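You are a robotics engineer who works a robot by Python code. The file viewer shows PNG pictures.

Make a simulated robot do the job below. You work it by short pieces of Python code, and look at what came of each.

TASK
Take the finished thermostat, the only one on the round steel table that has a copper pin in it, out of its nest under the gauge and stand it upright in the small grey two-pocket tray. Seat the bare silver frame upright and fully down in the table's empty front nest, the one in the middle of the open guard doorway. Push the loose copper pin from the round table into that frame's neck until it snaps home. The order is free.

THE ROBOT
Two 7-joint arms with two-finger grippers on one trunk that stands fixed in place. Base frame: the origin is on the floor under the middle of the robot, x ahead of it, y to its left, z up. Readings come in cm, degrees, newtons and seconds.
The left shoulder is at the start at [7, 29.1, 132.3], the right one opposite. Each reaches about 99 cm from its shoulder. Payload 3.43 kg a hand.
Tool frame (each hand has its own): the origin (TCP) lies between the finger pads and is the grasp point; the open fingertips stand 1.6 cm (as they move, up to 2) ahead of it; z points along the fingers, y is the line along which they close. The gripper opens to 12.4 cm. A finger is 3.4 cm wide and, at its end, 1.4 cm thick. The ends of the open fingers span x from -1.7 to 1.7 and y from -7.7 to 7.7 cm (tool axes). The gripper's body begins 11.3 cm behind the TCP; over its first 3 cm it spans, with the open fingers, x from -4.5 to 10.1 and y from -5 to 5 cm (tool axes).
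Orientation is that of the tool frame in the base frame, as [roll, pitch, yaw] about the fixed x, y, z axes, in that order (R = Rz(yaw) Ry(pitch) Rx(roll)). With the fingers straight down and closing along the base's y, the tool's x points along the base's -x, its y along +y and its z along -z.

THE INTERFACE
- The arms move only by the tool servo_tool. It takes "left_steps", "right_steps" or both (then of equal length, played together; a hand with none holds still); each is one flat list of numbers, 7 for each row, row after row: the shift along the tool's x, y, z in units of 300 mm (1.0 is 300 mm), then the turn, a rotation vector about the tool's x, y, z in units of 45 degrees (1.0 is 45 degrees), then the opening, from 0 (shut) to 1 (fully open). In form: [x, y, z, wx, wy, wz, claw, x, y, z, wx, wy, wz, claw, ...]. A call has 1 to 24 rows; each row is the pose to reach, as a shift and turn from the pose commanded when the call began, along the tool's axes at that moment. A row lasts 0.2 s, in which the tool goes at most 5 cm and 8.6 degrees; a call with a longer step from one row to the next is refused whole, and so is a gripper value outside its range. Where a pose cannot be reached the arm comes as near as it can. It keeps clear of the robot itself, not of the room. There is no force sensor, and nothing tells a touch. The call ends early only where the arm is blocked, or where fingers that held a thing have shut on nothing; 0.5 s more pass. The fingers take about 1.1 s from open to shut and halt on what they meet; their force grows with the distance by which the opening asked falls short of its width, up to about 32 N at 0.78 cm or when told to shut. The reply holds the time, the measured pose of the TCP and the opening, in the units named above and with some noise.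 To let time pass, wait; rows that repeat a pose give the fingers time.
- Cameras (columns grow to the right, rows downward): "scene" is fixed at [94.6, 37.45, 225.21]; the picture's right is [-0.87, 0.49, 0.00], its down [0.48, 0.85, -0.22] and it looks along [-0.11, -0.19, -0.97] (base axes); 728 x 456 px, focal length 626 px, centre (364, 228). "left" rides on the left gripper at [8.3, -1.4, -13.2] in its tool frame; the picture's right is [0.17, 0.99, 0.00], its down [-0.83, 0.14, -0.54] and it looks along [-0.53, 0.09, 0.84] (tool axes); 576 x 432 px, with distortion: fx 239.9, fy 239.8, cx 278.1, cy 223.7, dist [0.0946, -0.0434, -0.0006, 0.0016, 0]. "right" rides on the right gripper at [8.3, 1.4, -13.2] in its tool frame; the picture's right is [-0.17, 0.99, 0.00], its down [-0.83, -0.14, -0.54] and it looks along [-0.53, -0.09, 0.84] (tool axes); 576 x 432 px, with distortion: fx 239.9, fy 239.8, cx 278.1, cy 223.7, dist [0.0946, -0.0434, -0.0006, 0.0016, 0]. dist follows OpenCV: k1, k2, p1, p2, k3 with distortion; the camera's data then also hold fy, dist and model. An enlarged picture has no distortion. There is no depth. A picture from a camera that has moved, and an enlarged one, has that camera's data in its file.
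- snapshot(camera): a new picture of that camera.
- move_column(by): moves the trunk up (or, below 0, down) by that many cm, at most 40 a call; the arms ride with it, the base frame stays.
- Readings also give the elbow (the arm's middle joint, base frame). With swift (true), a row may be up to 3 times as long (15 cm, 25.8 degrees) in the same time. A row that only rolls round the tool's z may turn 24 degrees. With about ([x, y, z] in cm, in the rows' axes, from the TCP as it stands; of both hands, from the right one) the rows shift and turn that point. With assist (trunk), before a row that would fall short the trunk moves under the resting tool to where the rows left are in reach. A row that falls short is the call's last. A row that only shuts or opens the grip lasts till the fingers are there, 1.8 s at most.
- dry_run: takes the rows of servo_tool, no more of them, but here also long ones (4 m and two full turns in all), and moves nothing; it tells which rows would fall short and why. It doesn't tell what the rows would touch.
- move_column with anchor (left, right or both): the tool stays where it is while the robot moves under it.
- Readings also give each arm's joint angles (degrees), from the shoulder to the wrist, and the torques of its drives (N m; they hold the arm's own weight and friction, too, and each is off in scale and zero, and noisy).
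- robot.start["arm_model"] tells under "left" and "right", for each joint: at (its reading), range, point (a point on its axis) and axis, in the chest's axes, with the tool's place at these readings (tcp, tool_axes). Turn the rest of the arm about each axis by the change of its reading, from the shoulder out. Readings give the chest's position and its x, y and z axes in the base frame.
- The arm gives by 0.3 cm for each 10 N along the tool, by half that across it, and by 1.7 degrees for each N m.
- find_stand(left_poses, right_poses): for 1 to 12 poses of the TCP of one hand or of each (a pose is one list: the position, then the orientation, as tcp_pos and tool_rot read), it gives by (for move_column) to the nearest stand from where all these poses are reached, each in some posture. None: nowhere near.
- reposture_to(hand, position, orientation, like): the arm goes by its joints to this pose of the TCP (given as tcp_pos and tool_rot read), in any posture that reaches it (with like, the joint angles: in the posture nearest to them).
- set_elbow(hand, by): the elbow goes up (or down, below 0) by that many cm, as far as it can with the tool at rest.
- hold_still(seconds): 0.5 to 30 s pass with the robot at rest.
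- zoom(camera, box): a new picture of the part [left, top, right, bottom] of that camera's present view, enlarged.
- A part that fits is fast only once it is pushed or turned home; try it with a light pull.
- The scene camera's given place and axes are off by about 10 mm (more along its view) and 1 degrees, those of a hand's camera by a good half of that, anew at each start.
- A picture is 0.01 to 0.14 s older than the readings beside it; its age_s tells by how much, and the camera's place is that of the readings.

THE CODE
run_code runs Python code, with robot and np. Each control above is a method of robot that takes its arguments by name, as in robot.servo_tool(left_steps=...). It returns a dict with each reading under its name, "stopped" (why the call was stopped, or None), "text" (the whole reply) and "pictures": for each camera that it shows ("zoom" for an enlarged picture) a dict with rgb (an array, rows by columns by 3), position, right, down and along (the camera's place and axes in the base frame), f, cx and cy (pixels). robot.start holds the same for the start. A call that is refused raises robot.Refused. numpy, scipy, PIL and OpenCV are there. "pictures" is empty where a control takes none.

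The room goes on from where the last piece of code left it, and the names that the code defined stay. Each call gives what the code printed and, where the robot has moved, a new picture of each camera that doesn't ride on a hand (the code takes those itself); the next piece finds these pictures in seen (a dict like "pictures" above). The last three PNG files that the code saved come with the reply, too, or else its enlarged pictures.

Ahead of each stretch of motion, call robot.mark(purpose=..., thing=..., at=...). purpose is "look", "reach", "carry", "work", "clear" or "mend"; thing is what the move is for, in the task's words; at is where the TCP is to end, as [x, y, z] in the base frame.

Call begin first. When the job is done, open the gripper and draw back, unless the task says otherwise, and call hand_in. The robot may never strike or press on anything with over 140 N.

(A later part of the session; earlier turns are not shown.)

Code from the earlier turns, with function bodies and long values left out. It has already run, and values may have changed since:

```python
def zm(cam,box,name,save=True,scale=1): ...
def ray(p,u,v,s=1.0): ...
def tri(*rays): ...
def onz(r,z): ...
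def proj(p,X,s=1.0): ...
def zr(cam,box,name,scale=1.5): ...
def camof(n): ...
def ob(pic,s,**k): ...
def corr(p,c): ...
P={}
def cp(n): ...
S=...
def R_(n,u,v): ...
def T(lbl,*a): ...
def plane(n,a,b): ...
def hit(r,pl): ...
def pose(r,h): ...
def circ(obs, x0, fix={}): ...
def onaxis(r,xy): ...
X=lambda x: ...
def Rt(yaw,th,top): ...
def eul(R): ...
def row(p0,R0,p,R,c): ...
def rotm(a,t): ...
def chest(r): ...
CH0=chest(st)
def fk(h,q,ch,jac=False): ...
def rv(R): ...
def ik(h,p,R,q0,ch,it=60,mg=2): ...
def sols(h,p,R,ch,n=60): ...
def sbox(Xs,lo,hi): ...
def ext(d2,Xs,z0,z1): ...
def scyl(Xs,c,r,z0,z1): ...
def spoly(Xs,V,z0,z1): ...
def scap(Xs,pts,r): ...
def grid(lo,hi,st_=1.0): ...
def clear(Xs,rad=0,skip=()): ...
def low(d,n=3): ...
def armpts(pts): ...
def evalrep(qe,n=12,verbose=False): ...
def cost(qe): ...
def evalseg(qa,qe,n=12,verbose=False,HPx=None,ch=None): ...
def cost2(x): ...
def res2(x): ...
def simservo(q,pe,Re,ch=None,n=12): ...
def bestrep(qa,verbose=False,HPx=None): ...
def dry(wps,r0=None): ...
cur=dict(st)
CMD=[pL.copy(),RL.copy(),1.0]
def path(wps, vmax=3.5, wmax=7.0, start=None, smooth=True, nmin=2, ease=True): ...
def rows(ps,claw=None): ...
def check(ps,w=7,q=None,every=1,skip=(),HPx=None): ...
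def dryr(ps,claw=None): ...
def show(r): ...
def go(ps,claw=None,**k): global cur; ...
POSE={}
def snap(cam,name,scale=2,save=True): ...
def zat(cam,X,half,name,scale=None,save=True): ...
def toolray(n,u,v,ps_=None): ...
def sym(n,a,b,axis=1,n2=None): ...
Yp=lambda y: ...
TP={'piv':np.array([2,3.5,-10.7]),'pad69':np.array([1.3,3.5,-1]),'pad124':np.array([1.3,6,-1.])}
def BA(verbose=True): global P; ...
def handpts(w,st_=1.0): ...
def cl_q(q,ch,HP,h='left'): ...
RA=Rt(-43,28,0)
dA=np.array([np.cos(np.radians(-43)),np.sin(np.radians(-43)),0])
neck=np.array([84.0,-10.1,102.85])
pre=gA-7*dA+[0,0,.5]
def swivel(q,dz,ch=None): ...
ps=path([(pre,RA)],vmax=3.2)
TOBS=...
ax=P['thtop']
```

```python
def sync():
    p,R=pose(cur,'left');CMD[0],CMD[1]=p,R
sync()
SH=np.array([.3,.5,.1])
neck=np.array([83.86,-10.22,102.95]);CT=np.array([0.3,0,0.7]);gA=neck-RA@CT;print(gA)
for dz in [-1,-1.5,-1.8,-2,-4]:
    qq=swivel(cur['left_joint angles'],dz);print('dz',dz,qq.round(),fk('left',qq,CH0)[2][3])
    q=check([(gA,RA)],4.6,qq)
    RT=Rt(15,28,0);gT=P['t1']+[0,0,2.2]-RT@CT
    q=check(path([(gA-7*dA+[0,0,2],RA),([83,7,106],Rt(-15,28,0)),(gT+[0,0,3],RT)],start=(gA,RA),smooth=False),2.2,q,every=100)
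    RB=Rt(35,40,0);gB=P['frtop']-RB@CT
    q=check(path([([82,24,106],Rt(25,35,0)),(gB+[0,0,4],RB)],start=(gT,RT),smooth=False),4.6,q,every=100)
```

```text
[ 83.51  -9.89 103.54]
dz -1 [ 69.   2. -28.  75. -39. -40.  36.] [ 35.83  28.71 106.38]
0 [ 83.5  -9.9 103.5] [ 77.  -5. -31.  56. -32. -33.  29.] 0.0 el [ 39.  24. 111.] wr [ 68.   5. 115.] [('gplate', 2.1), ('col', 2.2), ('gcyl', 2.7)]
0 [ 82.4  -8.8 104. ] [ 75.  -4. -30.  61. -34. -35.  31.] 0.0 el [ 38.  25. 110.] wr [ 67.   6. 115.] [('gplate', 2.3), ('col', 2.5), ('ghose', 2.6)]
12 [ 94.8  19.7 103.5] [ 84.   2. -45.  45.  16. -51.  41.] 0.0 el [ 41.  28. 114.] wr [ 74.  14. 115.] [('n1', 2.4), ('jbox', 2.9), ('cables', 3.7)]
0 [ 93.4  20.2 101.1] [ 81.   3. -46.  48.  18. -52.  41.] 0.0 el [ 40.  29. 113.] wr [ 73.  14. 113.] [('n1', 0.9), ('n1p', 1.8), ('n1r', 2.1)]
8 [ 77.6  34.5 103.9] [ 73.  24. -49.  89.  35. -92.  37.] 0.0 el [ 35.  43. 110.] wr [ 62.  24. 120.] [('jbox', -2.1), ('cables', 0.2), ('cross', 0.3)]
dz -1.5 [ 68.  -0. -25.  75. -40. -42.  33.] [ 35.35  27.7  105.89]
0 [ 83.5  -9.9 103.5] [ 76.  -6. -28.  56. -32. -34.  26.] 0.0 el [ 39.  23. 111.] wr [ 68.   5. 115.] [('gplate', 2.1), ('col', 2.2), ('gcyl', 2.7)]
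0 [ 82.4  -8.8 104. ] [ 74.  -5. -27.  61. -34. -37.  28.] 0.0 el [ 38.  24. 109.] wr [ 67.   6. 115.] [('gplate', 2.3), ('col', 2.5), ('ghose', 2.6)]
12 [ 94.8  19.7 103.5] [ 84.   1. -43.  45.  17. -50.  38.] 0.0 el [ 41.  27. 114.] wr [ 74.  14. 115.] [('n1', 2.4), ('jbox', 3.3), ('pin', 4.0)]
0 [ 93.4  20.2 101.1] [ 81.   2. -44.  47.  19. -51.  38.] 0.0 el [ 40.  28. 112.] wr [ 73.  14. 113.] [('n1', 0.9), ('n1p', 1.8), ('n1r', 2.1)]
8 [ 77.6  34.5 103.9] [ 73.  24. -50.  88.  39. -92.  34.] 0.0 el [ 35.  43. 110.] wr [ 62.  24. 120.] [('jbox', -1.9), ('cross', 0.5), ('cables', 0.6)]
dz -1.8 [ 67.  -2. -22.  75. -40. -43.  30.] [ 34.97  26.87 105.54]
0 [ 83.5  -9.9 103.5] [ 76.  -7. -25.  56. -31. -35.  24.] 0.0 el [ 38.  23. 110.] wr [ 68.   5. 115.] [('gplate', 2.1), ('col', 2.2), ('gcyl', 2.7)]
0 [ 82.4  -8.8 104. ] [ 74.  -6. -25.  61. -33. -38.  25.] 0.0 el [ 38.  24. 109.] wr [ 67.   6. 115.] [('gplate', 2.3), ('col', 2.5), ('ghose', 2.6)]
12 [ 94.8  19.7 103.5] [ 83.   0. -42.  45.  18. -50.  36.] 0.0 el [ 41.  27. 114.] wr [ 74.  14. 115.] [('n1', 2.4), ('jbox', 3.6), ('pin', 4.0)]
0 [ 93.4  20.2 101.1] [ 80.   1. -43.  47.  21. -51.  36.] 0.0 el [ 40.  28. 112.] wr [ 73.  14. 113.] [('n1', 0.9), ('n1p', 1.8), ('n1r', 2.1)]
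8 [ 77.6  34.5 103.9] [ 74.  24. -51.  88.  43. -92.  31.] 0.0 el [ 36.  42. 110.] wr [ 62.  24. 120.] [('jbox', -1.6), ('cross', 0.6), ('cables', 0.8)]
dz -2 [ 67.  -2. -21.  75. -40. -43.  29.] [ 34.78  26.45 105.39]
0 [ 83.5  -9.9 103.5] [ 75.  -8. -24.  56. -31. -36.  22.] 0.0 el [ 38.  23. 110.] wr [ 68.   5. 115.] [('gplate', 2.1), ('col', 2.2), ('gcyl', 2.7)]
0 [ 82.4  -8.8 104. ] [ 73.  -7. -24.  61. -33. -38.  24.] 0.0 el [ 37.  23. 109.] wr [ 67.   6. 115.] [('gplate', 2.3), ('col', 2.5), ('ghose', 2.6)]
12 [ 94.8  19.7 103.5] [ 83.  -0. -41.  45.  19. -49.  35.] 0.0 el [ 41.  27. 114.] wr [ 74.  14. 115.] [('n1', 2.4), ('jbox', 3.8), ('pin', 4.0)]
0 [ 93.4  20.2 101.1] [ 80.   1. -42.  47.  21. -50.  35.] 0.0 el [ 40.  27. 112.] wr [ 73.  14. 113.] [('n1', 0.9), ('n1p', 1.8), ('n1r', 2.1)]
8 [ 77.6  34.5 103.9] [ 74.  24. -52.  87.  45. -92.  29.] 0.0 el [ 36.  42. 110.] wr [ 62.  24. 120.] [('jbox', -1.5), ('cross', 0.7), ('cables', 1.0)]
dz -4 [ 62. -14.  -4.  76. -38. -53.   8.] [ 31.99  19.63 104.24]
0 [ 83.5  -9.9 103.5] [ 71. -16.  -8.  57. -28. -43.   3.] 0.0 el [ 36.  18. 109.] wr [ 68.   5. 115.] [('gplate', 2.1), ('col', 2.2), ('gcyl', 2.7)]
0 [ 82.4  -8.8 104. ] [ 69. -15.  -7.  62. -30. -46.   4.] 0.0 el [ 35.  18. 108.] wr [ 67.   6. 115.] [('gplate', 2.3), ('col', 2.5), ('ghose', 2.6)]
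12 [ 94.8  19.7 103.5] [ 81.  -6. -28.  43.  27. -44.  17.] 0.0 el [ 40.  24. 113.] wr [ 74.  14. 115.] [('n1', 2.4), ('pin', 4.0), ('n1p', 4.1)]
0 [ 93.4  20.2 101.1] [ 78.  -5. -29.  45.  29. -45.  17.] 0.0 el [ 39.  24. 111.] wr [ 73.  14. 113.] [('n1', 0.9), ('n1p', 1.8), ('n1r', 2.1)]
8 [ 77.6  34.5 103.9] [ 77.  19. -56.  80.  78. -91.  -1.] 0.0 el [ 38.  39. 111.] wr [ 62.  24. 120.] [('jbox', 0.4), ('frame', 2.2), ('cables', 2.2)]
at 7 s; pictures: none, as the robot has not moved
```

```python
robot.mark(purpose='reach',thing='finished thermostat',at=[float(v) for v in gA])
cur=robot.set_elbow(hand='left',by=-2.9);show(cur);print(cur['text'][:200]);sync()
ps=path([(gA,RA)],vmax=1.8);check(ps,4.7);print(dryr(ps))
if np.linalg.norm(CMD[0]-pre)<0.6:
    r=go(ps)
    zat('left',neck,75,'l_3th');zat('right',[80,-6,106],45,'r_3h');zat('scene',[80,-6,106],55,'s_3')
```

```text
stopped None t 8.2 pos [78.54, -5.1, 103.97] rot [179.8, 61.9, 136.8] w 4.72 
 q [65.8, -3.8, -18.6, 75.3, -40.2, -44.5, 26.4] el [34.29, 25.43, 105.07] tq [25.43, -5.63, 2.8, 10.04, 0.99, 1.12, 0.44] 
 chest [5.33, 0.03, 133.06] [0.9048, 0.0002, -0.4259] right [42.97, -5.03, 129.03]
time: 8.2
left_tcp_pos: [78.54, -5.1, 103.97]
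left_tool_rot: [179.8, 61.9, 136.8]
left_width: 4.72
left_joint angles: [65.8, -3.8, -18.6, 75.3, -40.2, -44.5, 26.4]
left_joint torques: [25.43, -5.63, 2
0 [ 79.2  -5.7 103.9] [ 67.  -4. -19.  73. -39. -44.  26.] 0.0 el [ 35.  25. 106.] wr [ 63.   9. 115.] [('col', 3.2), ('ghose', 4.4), ('gplate', 4.5)]
1 [ 80.4  -6.9 103.8] [ 69.  -6. -20.  69. -36. -42.  24.] 0.0 el [ 36.  24. 107.] wr [ 65.   8. 115.] [('col', 3.1), ('ghose', 3.7), ('gplate', 3.8)]
2 [ 81.6  -8.1 103.7] [ 71.  -7. -21.  64. -34. -40.  22.] 0.0 el [ 37.  23. 108.] wr [ 66.   7. 115.] [('col', 2.5), ('ghose', 3.1), ('gplate', 3.2)]
3 [ 82.9  -9.3 103.6] [ 73.  -8. -22.  59. -32. -38.  21.] 0.0 el [ 37.  23. 109.] wr [ 67.   5. 115.] [('col', 2.3), ('gplate', 2.5), ('ghose', 2.9)]
4 [ 83.5  -9.9 103.5] [ 75.  -9. -22.  56. -31. -37.  20.] 0.0 el [ 38.  22. 110.] wr [ 68.   5. 115.] [('gplate', 2.1), ('col', 2.2), ('gcyl', 2.7)]
every row is in reach
stopped None t 9.5 pos [83.58, -9.65, 103.48] rot [179.8, 61.7, 136.9] w 4.72 
 q [75.0, -8.7, -22.2, 55.8, -31.2, -36.7, 20.0] el [37.96, 21.92, 110.41] tq [28.07, -7.31, 2.85, 10.85, 0.85, 1.24, 0.42] 
 chest [5.33, 0.05, 133.06] [0.9048, 0.0001, -0.4259] right [42.97, -5.01, 129.01]
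 err [ 0.07  0.24 -0.06] [0.27 0.15 0.08]
at 9 s; pictures: scene, l_3th.png, r_3h.png, s_3.png
```

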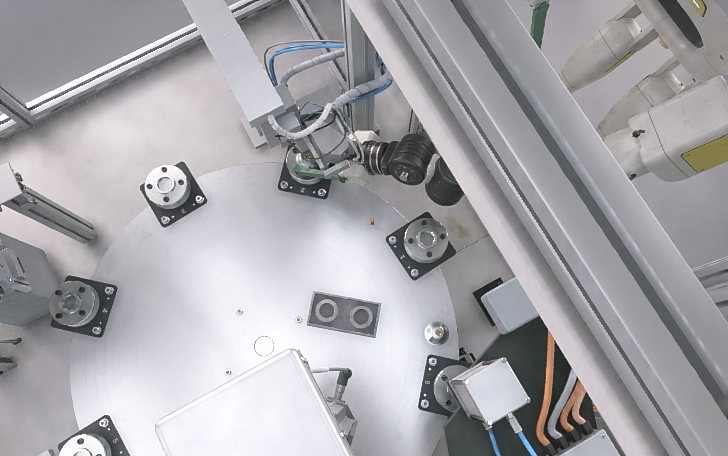

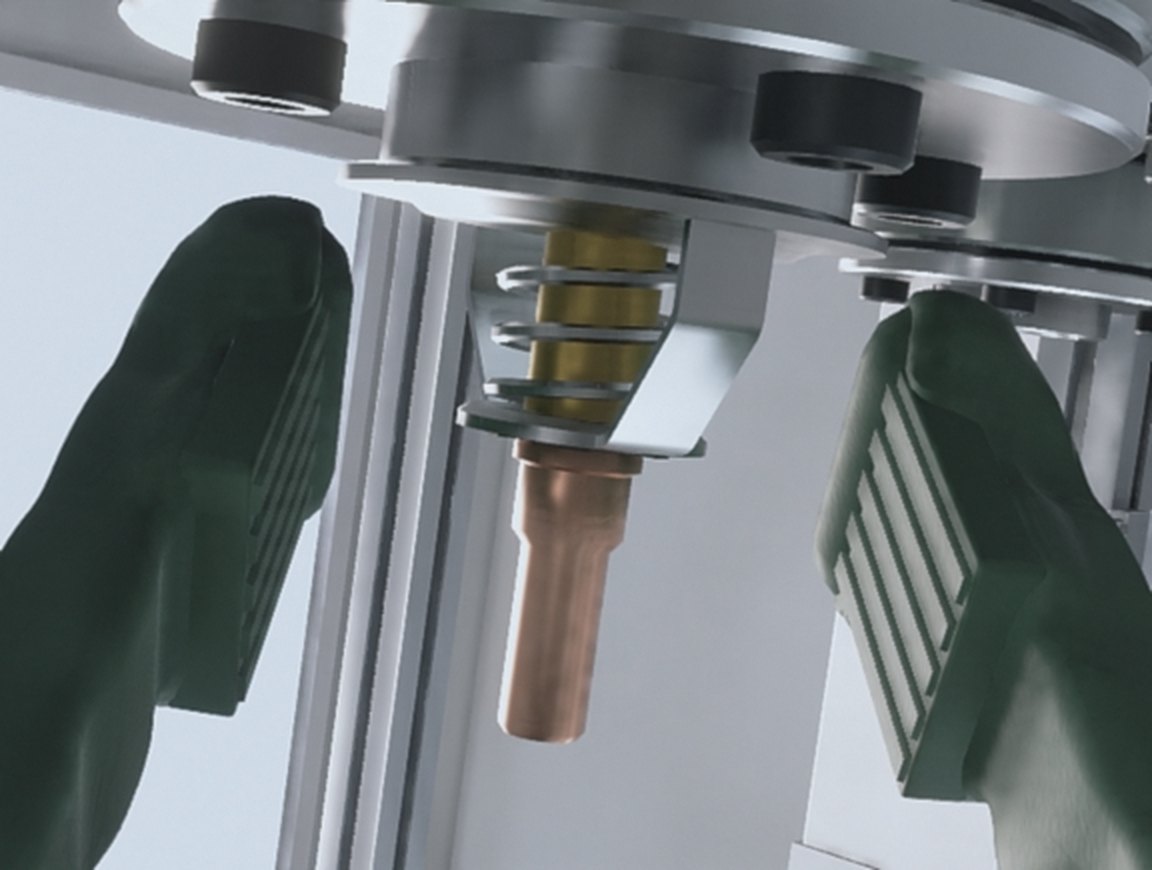

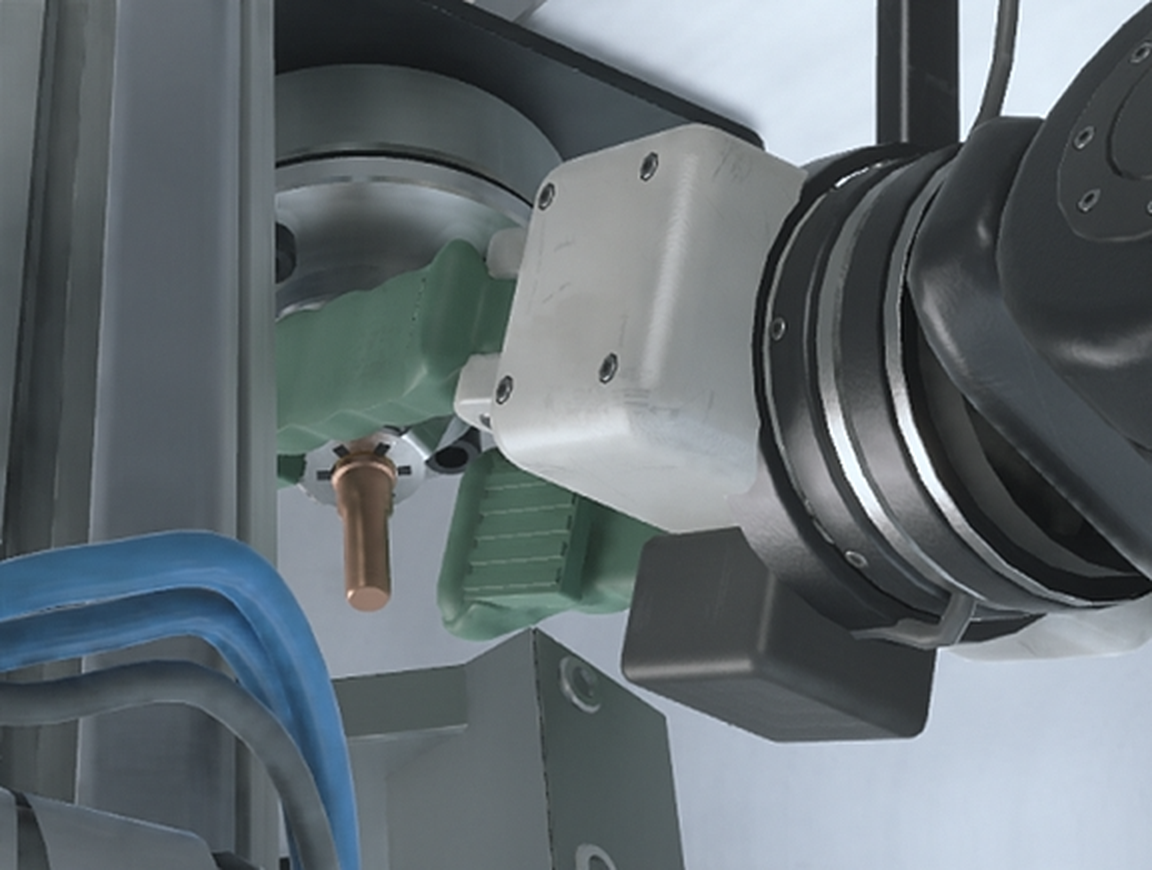

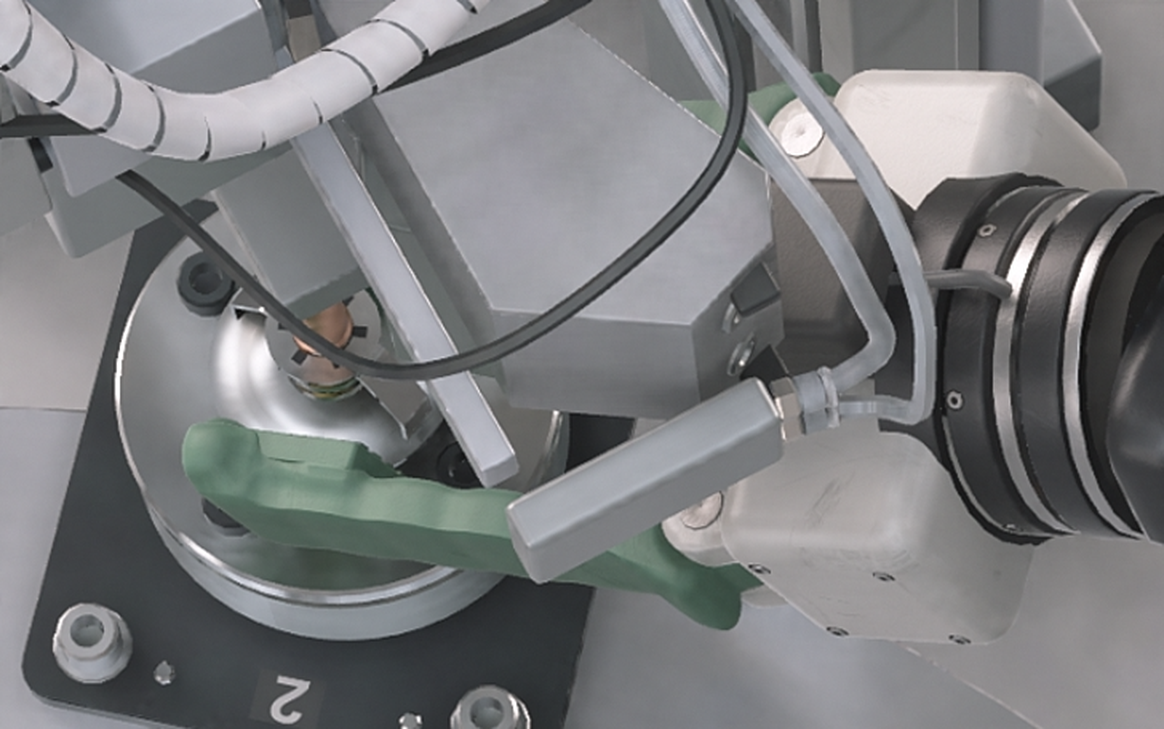

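```python
r=go([(CMD[0]-0.1*RA[:,1],RA)]*3,0.1)
zat('left',neck,75,'l_4th');zat('scene',[82,-8,104],40,'s_4')
```

```text
stopped None t 10.1 pos [83.57, -9.84, 103.6] rot [179.6, 61.9, 136.9] w 2.05 
 q [75.0, -8.8, -22.3, 56.0, -31.1, -36.9, 20.0] el [37.98, 21.87, 109.88] tq [27.48, -7.4, 3.2, 10.37, 0.82, 1.34, 0.44] 
 chest [5.33, 0.06, 133.06] [0.9048, 0.0, -0.4259] right [42.96, -5.0, 129.01]
 err [0.13 0.13 0.06] [ 0.21 -0.06  0.25]
at 10 s; pictures: scene, l_4th.png, s_4.png
```

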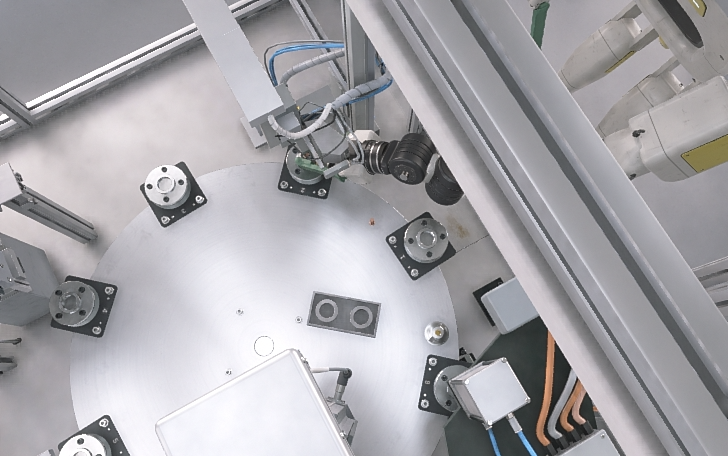

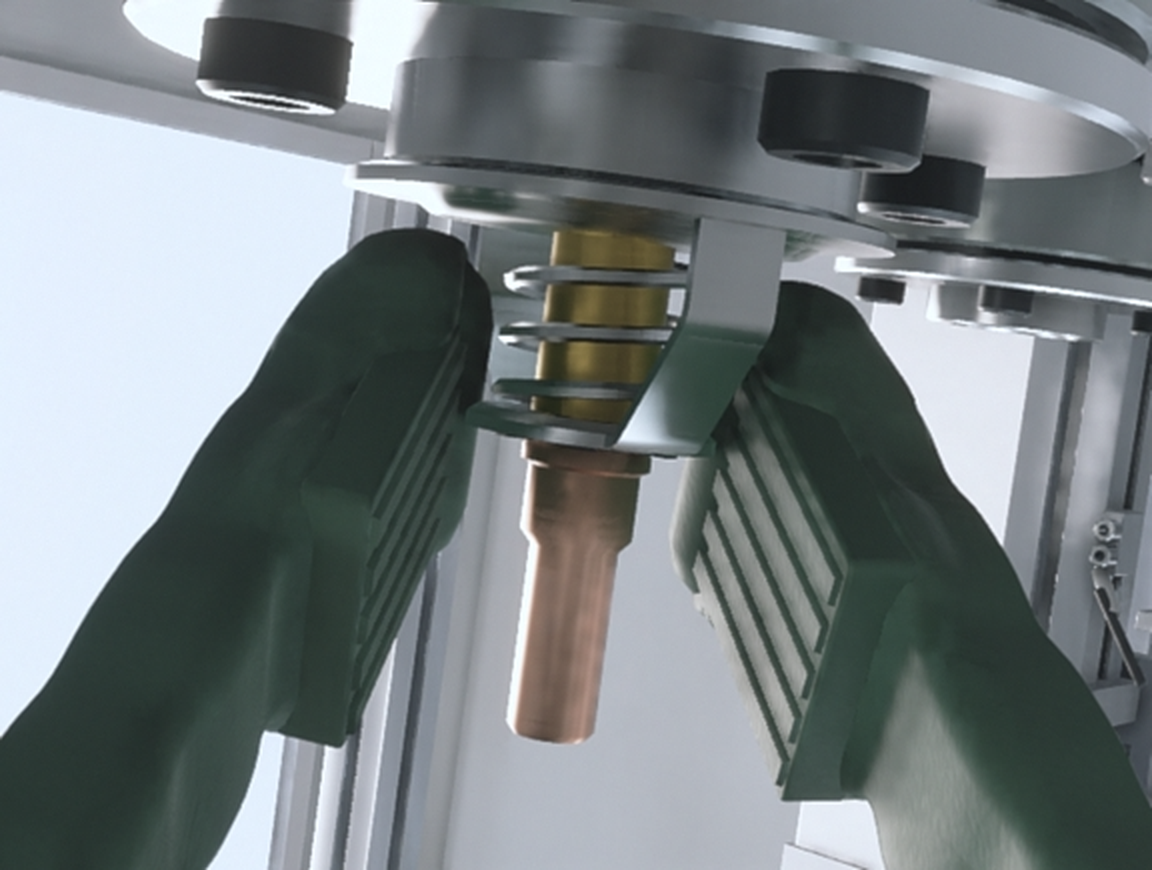

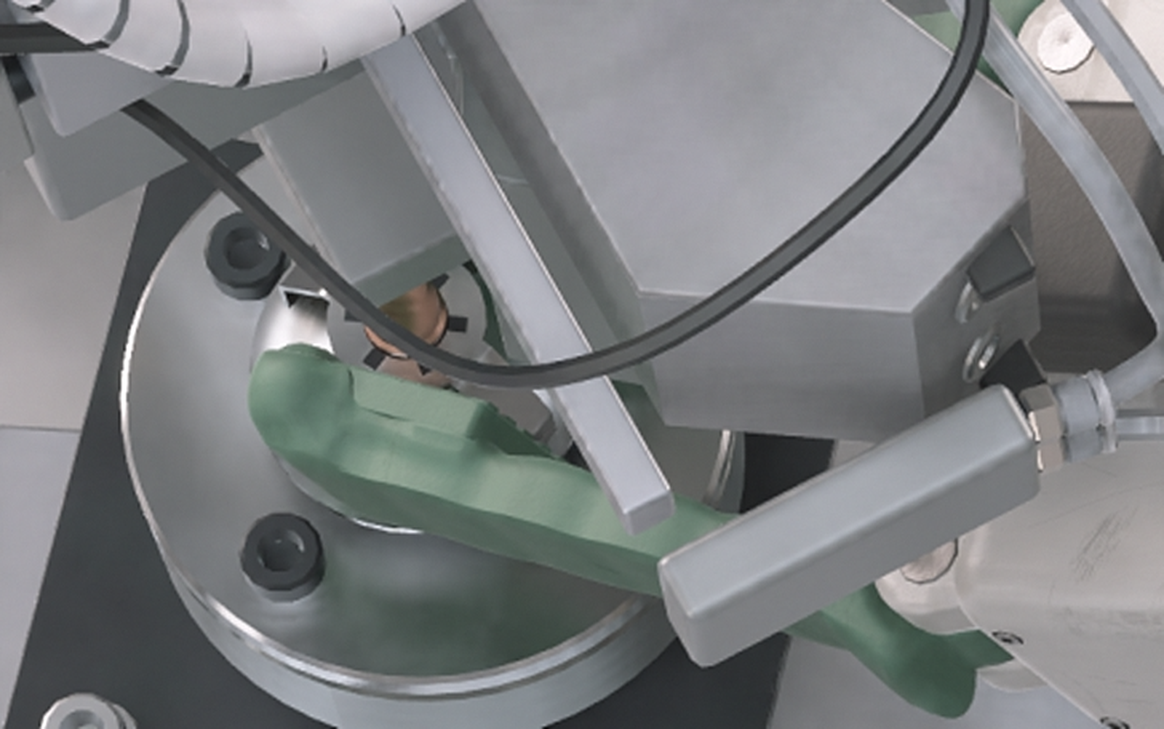

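```python
GA=CMD[0].copy()
robot.mark(purpose='carry',thing='finished thermostat',at=[float(v) for v in GA+[0,0,1.5]])
r=go([(GA+[0,0,z],RA) for z in (0.4,1.0,1.5)])
zat('left',neck+[0,0,0.3],75,'l_5th');snap('left','l_5')
```

```text
stopped None t 11.1 pos [83.34, -9.92, 105.16] rot [-179.2, 62.0, 137.7] w 2.05 
 q [75.6, -9.0, -21.3, 57.1, -32.5, -38.4, 21.2] el [38.34, 21.76, 110.43] tq [29.05, -6.53, 3.47, 10.82, 0.78, 1.47, 0.51] 
 chest [5.33, 0.05, 133.06] [0.9047, 0.0, -0.4259] right [42.97, -5.01, 129.01]
 err [-0.1   0.05  0.12] [-0.28  0.25 -0.01]
at 11 s; pictures: scene, l_5th.png, l_5.png
```

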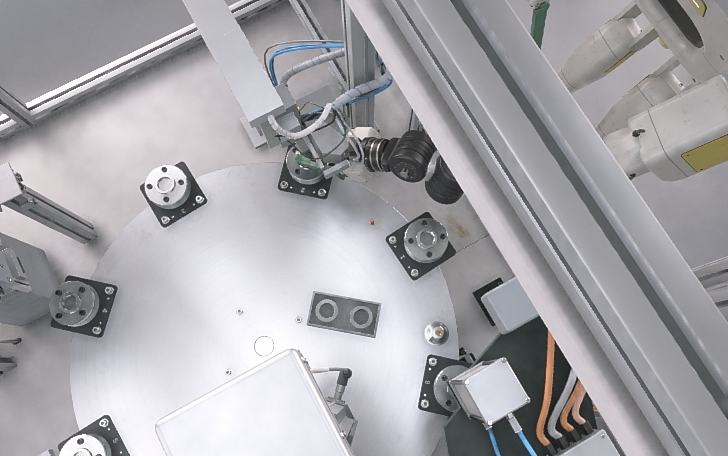

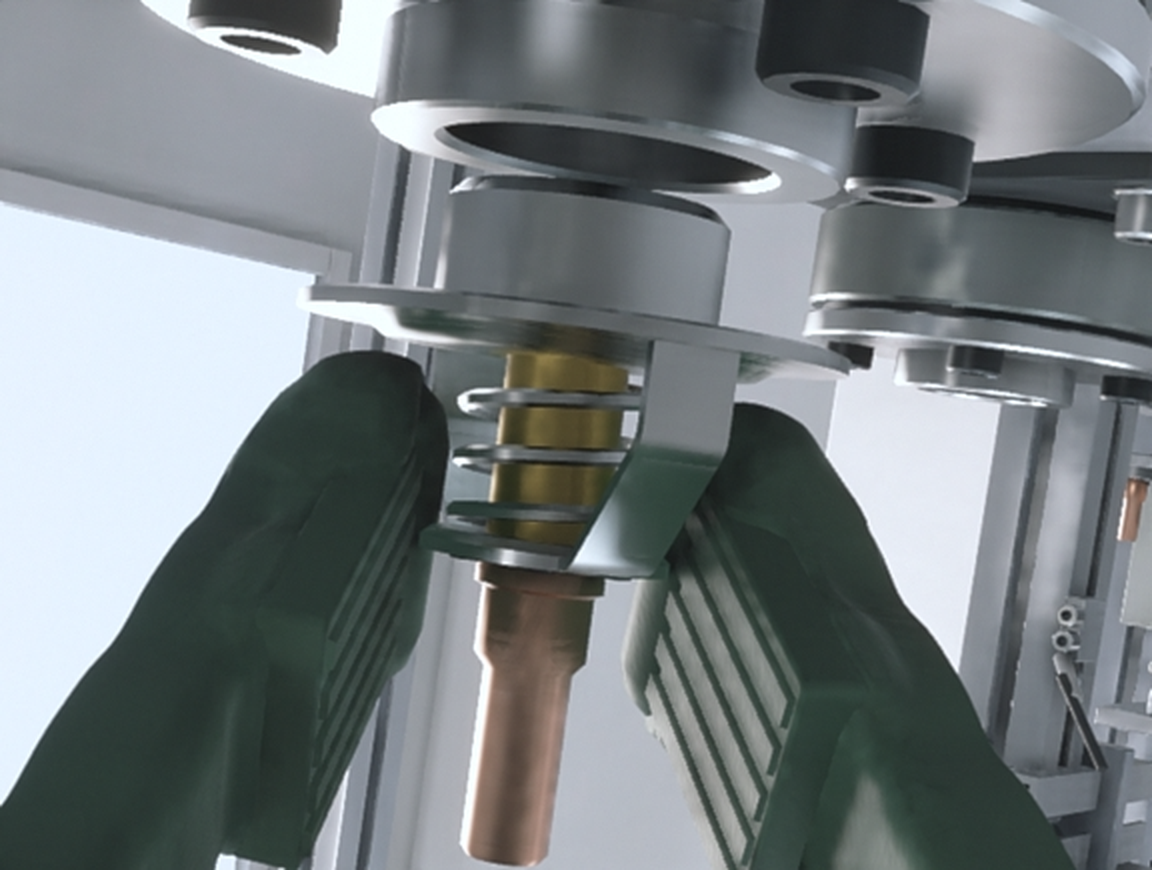

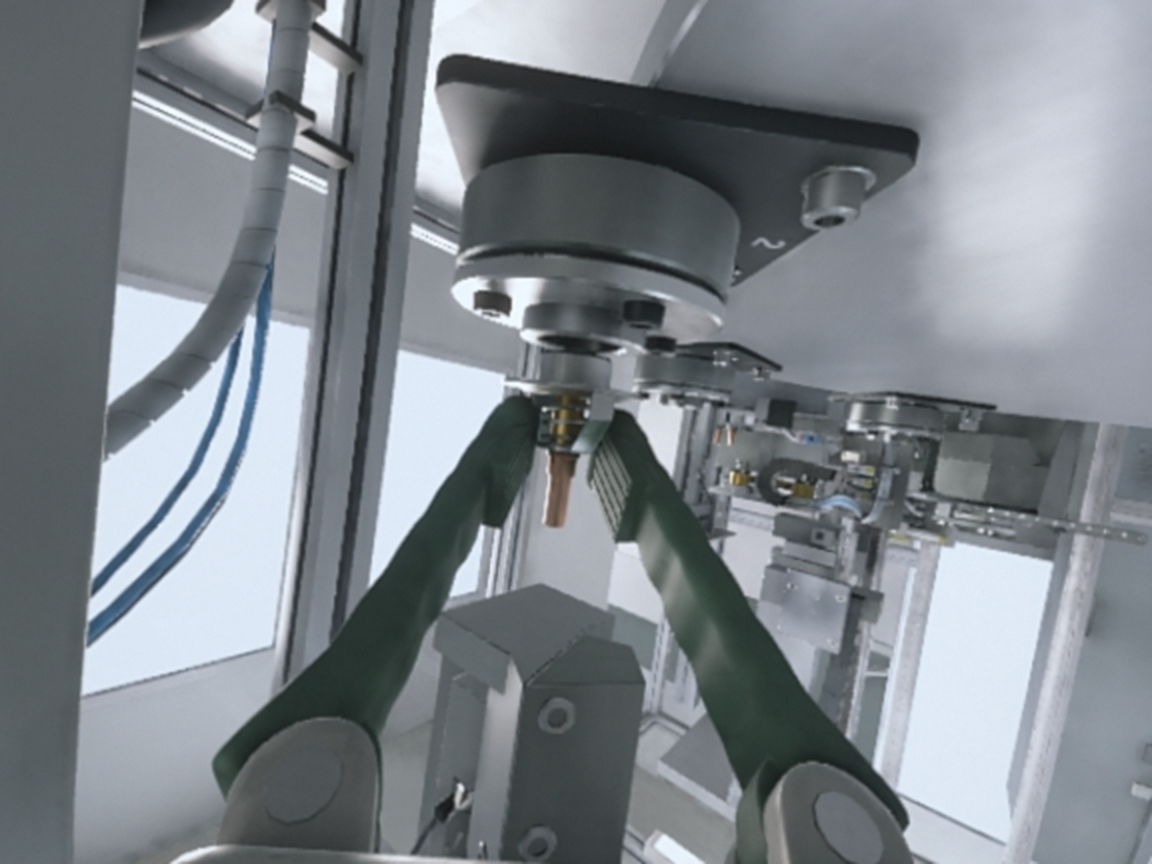

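```python
RT=Rt(15,28,0)
off=RA.T@(np.array([83.86,-10.22,100.78])-(GA+[0.05,0.08,0.08]))  # flange underside centre in tool
gT=P['t1']-RT@off;print(off,gT)
ps=path([(GA-3.5*dA+[0,0,1.6],RA),(GA-6.5*dA+[0.3,0.6,1.8],Rt(-41,28,0)),([81,4,105.5],Rt(-20,28,0)),([89,14,105],Rt(5,28,0)),(gT+[0,0,2.2],RT)],vmax=2.6,wmax=6)
print(len(ps));check(ps,2.05);print(dryr(ps+[(gT,RT)]))
check([(gT,RT)],2.05,check(ps,2.05,every=99))
```

```text
[2.28 0.01 1.77] [ 94.79  19.67 100.57]
16
0 [ 82.5  -9.1 105.1] [ 74.  -8. -21.  61. -34. -40.  22.] 0.0 el [ 37.  23. 109.] wr [ 67.   6. 117.] [('gplate', 1.3), ('ghose', 1.8), ('gblock', 2.0)]
1 [ 80.7  -7.4 105.2] [ 70.  -6. -20.  69. -37. -43.  25.] 0.0 el [ 36.  24. 107.] wr [ 65.   7. 117.] [('gplate', 2.3), ('ghose', 2.6), ('col', 3.0)]
2 [ 79.2  -5.4 105.3] [ 67.  -5. -19.  75. -39. -46.  27.] 0.0 el [ 35.  25. 106.] wr [ 63.   9. 117.] [('gplate', 3.0), ('ghose', 3.4), ('col', 4.1)]
3 [ 78.6  -2.9 105.4] [ 64.  -3. -19.  81. -36. -49.  28.] 0.0 el [ 34.  26. 104.] wr [ 61.  10. 117.] [('gplate', 3.7), ('ghose', 4.4), ('gcyl', 5.4)]
4 [ 79.   -0.5 105.5] [ 62.  -2. -21.  85. -30. -52.  28.] 0.0 el [ 33.  27. 103.] wr [ 61.  11. 117.] [('gplate', 4.4), ('ghose', 5.4), ('n1', 6.2)]
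5 [ 79.8   1.8 105.5] [ 62.   0. -24.  86. -22. -55.  27.] 0.0 el [ 33.  28. 103.] wr [ 60.  11. 117.] [('gplate', 5.3), ('n1', 5.5), ('ghose', 5.6)]
6 [ 80.9   3.9 105.5] [ 63.   2. -27.  86. -13. -56.  27.] 0.0 el [ 33.  29. 103.] wr [ 61.  11. 117.] [('n1', 4.8), ('pin', 5.5), ('ghose', 5.5)]
7 [ 82.3   6.  105.5] [ 64.   3. -31.  85.  -5. -58.  27.] 0.0 el [ 34.  30. 104.] wr [ 61.  11. 117.] [('n1', 4.1), ('n1r', 5.7), ('ghose', 5.8)]
8 [ 83.7   8.1 105.6] [ 66.   4. -34.  82.   3. -59.  27.] 0.0 el [ 34.  30. 105.] wr [ 62.  11. 117.] [('n1', 3.5), ('n1r', 4.9), ('ghose', 5.8)]
9 [ 85.3  10.  105.5] [ 69.   5. -37.  79.   9. -59.  27.] 0.0 el [ 36.  30. 106.] wr [ 64.  12. 117.] [('n1', 3.0), ('n1r', 4.1), ('ghose', 5.8)]
10 [ 87.   11.9 105.4] [ 71.   5. -39.  75.  13. -59.  28.] 0.0 el [ 37.  30. 107.] wr [ 65.  12. 117.] [('n1', 2.7), ('n1r', 3.6), ('n1p', 5.7)]
11 [ 88.7  13.7 105.1] [ 74.   4. -40.  69.  16. -58.  29.] 0.0 el [ 38.  30. 108.] wr [ 67.  12. 117.] [('n1', 2.4), ('n1r', 3.0), ('pin', 5.4)]
12 [ 90.5  15.5 104.6] [ 76.   3. -41.  63.  18. -56.  30.] 0.0 el [ 39.  29. 110.] wr [ 69.  13. 116.] [('n1', 2.0), ('n1r', 2.5), ('pin', 4.1)]
13 [ 92.2  17.2 103.9] [ 78.   2. -41.  56.  19. -54.  31.] 0.0 el [ 39.  28. 111.] wr [ 71.  13. 115.] [('n1', 1.4), ('n1r', 2.7), ('pin', 3.6)]
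14 [ 93.9  18.8 103.2] [ 81.   0. -41.  48.  20. -50.  33.] 0.0 el [ 40.  27. 113.] wr [ 73.  14. 115.] [('n1', 1.6), ('n1r', 3.5), ('n1p', 3.6)]
15 [ 94.8  19.7 102.8] [ 83.  -1. -41.  43.  20. -48.  34.] 0.0 el [ 41.  27. 114.] wr [ 74.  14. 114.] [('n1', 2.2), ('n1p', 3.3), ('pin', 3.7)]
every row is in reach
0 [ 82.5  -9.1 105.1] [ 74.  -8. -21.  61. -34. -40.  22.] 0.0 el [ 37.  23. 109.] wr [ 67.   6. 117.] [('gplate', 1.3), ('ghose', 1.8), ('gblock', 2.0)]
15 [ 94.8  19.7 102.8] [ 83.  -1. -41.  43.  20. -48.  34.] 0.0 el [ 41.  27. 114.] wr [ 74.  14. 114.] [('n1', 2.2), ('n1p', 3.3), ('pin', 3.7)]
0 [ 94.8  19.7 100.6] [ 82.  -2. -41.  40.  20. -45.  35.] 0.0 el [ 41.  26. 113.] wr [ 74.  14. 112.] [('n1', 1.0), ('n1p', 1.1), ('table', 2.2)]
at 11 s; pictures: scene
```

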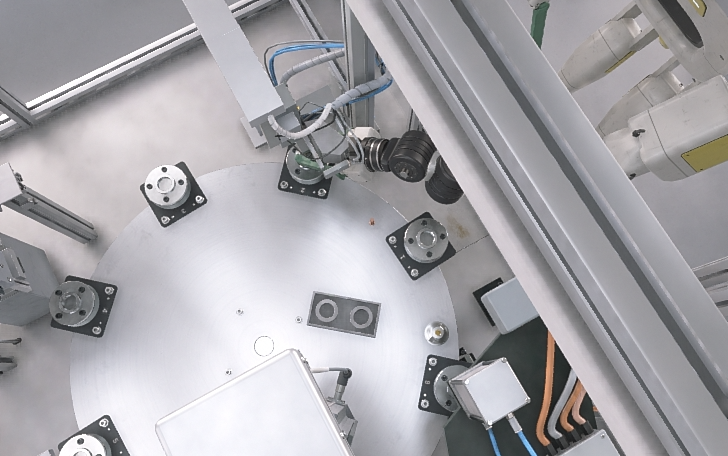

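```python
RT=Rt(17,28,0);gT=P['t1']-RT@off
ps=path([(GA-3.5*dA+[0,0,1.6],RA),(GA-6.5*dA+[0.3,0.6,1.8],Rt(-41,28,0)),([81,4,105.6],Rt(-20,28,0)),([89.5,14.3,105.4],Rt(7,28,0)),(gT+[0,0,2.4],RT)],vmax=2.6,wmax=6)
print(dryr(ps+[(gT,RT)]))
robot.mark(purpose='carry',thing='finished thermostat',at=[float(v) for v in gT])
r=go(ps)
zat('left',P['t1']+[0,0,2.5],80,'l_6');zat('scene',P['t1'],35,'s_6');zat('right',[80,14,101],50,'r_6')
```

```text
every row is in reach
stopped None t 14.9 pos [94.71, 19.97, 102.91] rot [-179.6, 61.8, -162.4] w 2.05 
 q [83.8, -2.1, -40.7, 40.7, 21.6, -48.3, 34.1] el [40.75, 25.5, 114.11] tq [31.51, -4.4, 3.64, 9.28, 1.21, 1.32, 0.48] 
 chest [5.32, 0.08, 133.06] [0.9048, -0.0001, -0.4258] right [42.96, -4.98, 129.01]
 err [-0.09  0.31 -0.06] [-0.24  0.13  0.25]
at 15 s; pictures: scene, l_6.png, s_6.png, r_6.png
```

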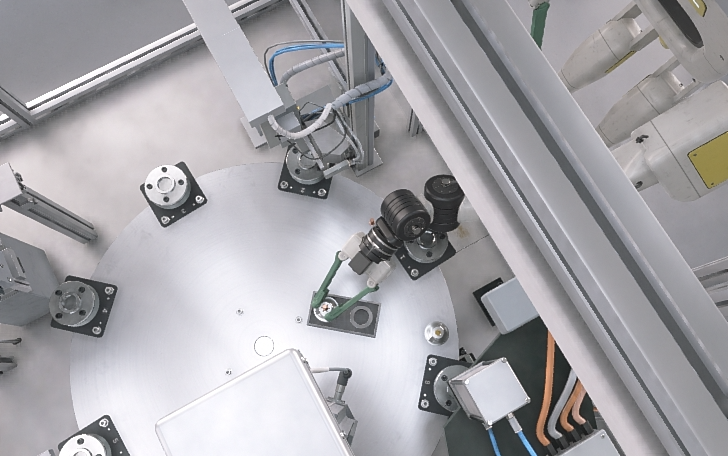

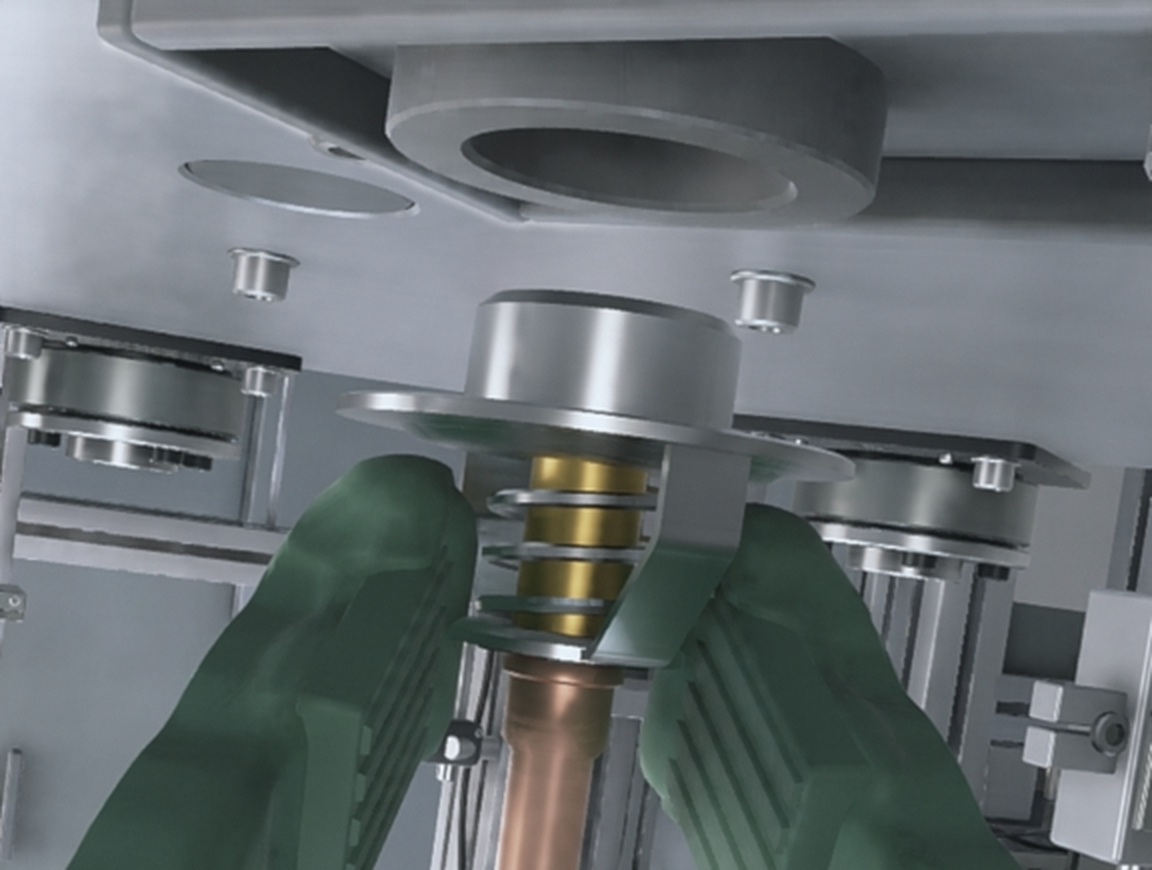

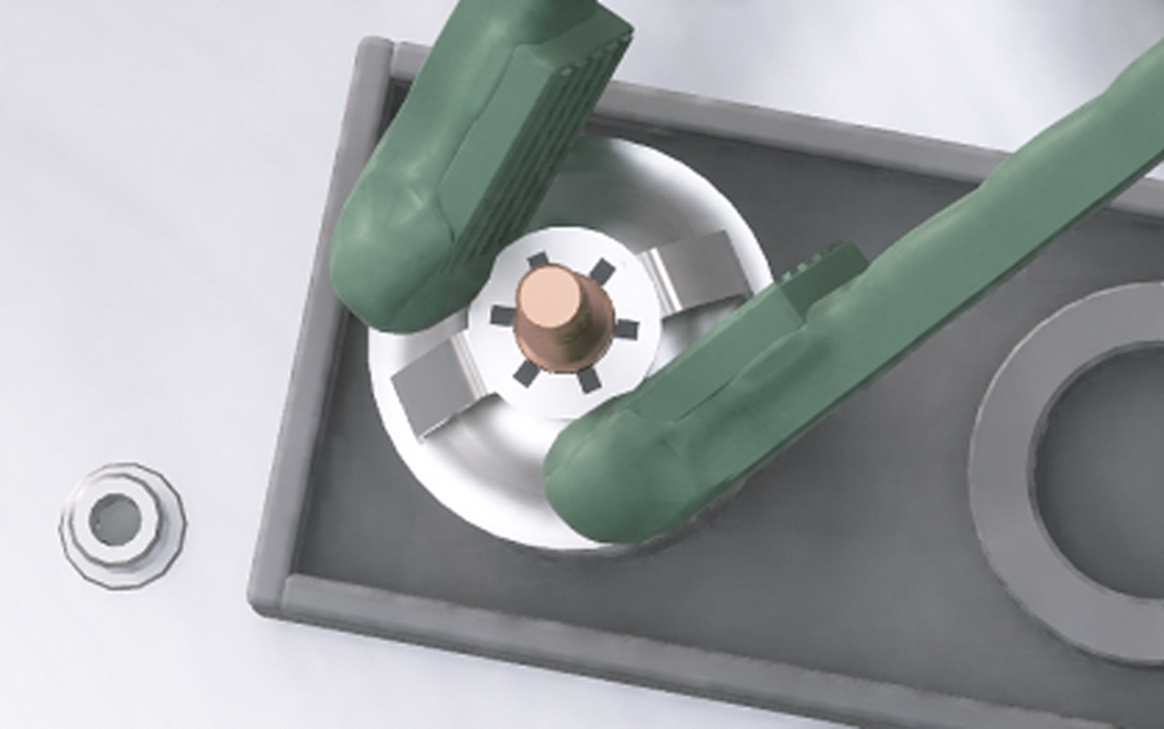

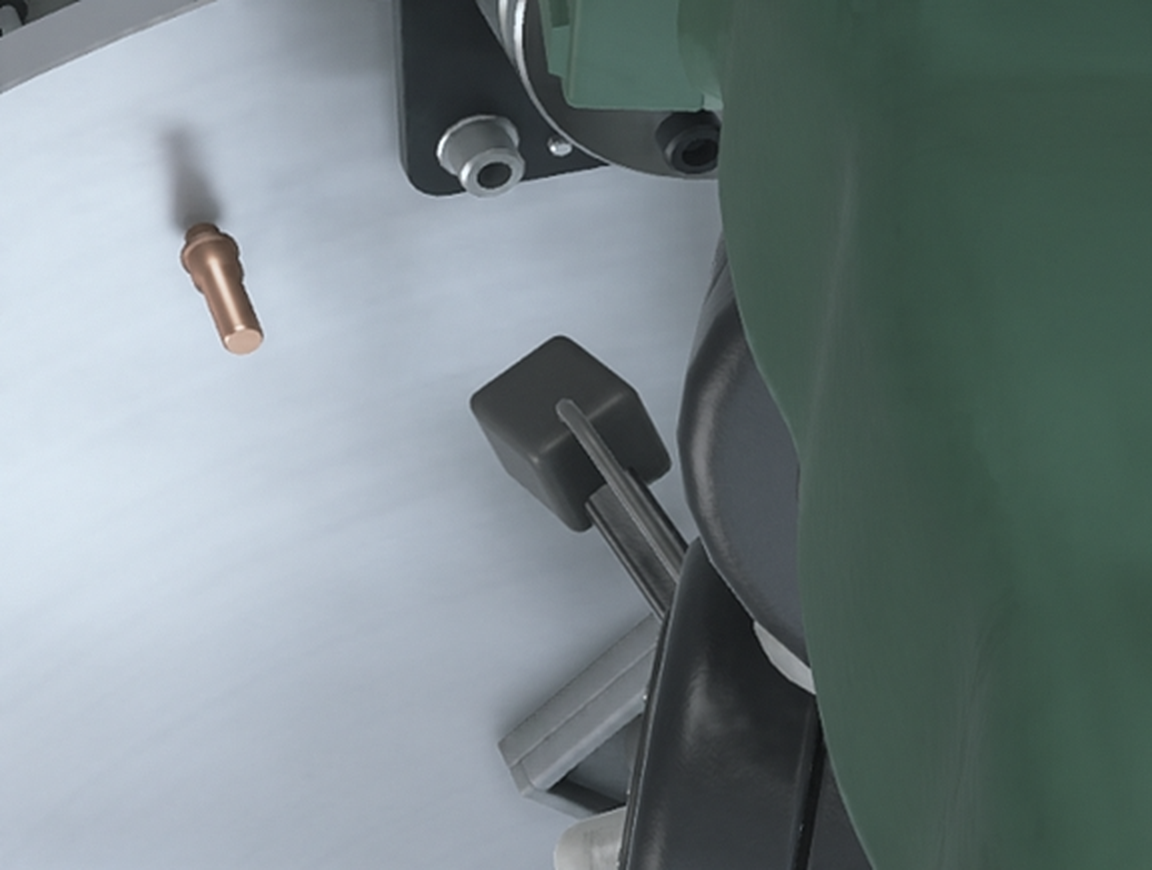

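```python
a=T('flange',('l_6',595,432),('s_6',574,343));b=T('pocket',('l_6',629,170),('s_tray',203,265));c=T('plate',('l_6',566,645),('s_6',565,322));print(b-a,(c-a))
```

```text
flange [ 95.2   19.89 100.21] [0.05 0.05]
pocket [95.26 19.86 97.72] [0.07 0.07]
plate [ 95.17  19.89 102.27] [0.05 0.05]
[ 0.05 -0.03 -2.5 ] [-0.04 -0.    2.06]
at 15 s; pictures: none, as the robot has not moved
```

```python
H=CMD[0].copy();tg=H+[0.05,-0.03,-2.42]
robot.mark(purpose='carry',thing='finished thermostat',at=[float(v) for v in tg])
r=go([(H+(tg-H)*t,RT) for t in (0.2,0.5,0.75,0.9,1)])
zat('left',P['t1']+[0,0,1.5],80,'l_7')
```

```text
stopped None t 16.1 pos [94.77, 19.78, 100.59] rot [-179.6, 62.0, -162.6] w 2.05 
 q [83.5, -3.2, -41.0, 36.6, 21.7, -44.7, 35.4] el [40.8, 25.18, 114.09] tq [28.63, -5.37, 2.99, 9.02, 0.95, 0.89, 0.45] 
 chest [5.31, 0.06, 133.07] [0.9048, 0.0, -0.4257] right [42.95, -5.0, 129.02]
 err [-0.08  0.15  0.04] [-0.18 -0.06  0.05]
at 16 s; pictures: scene, l_7.png
```

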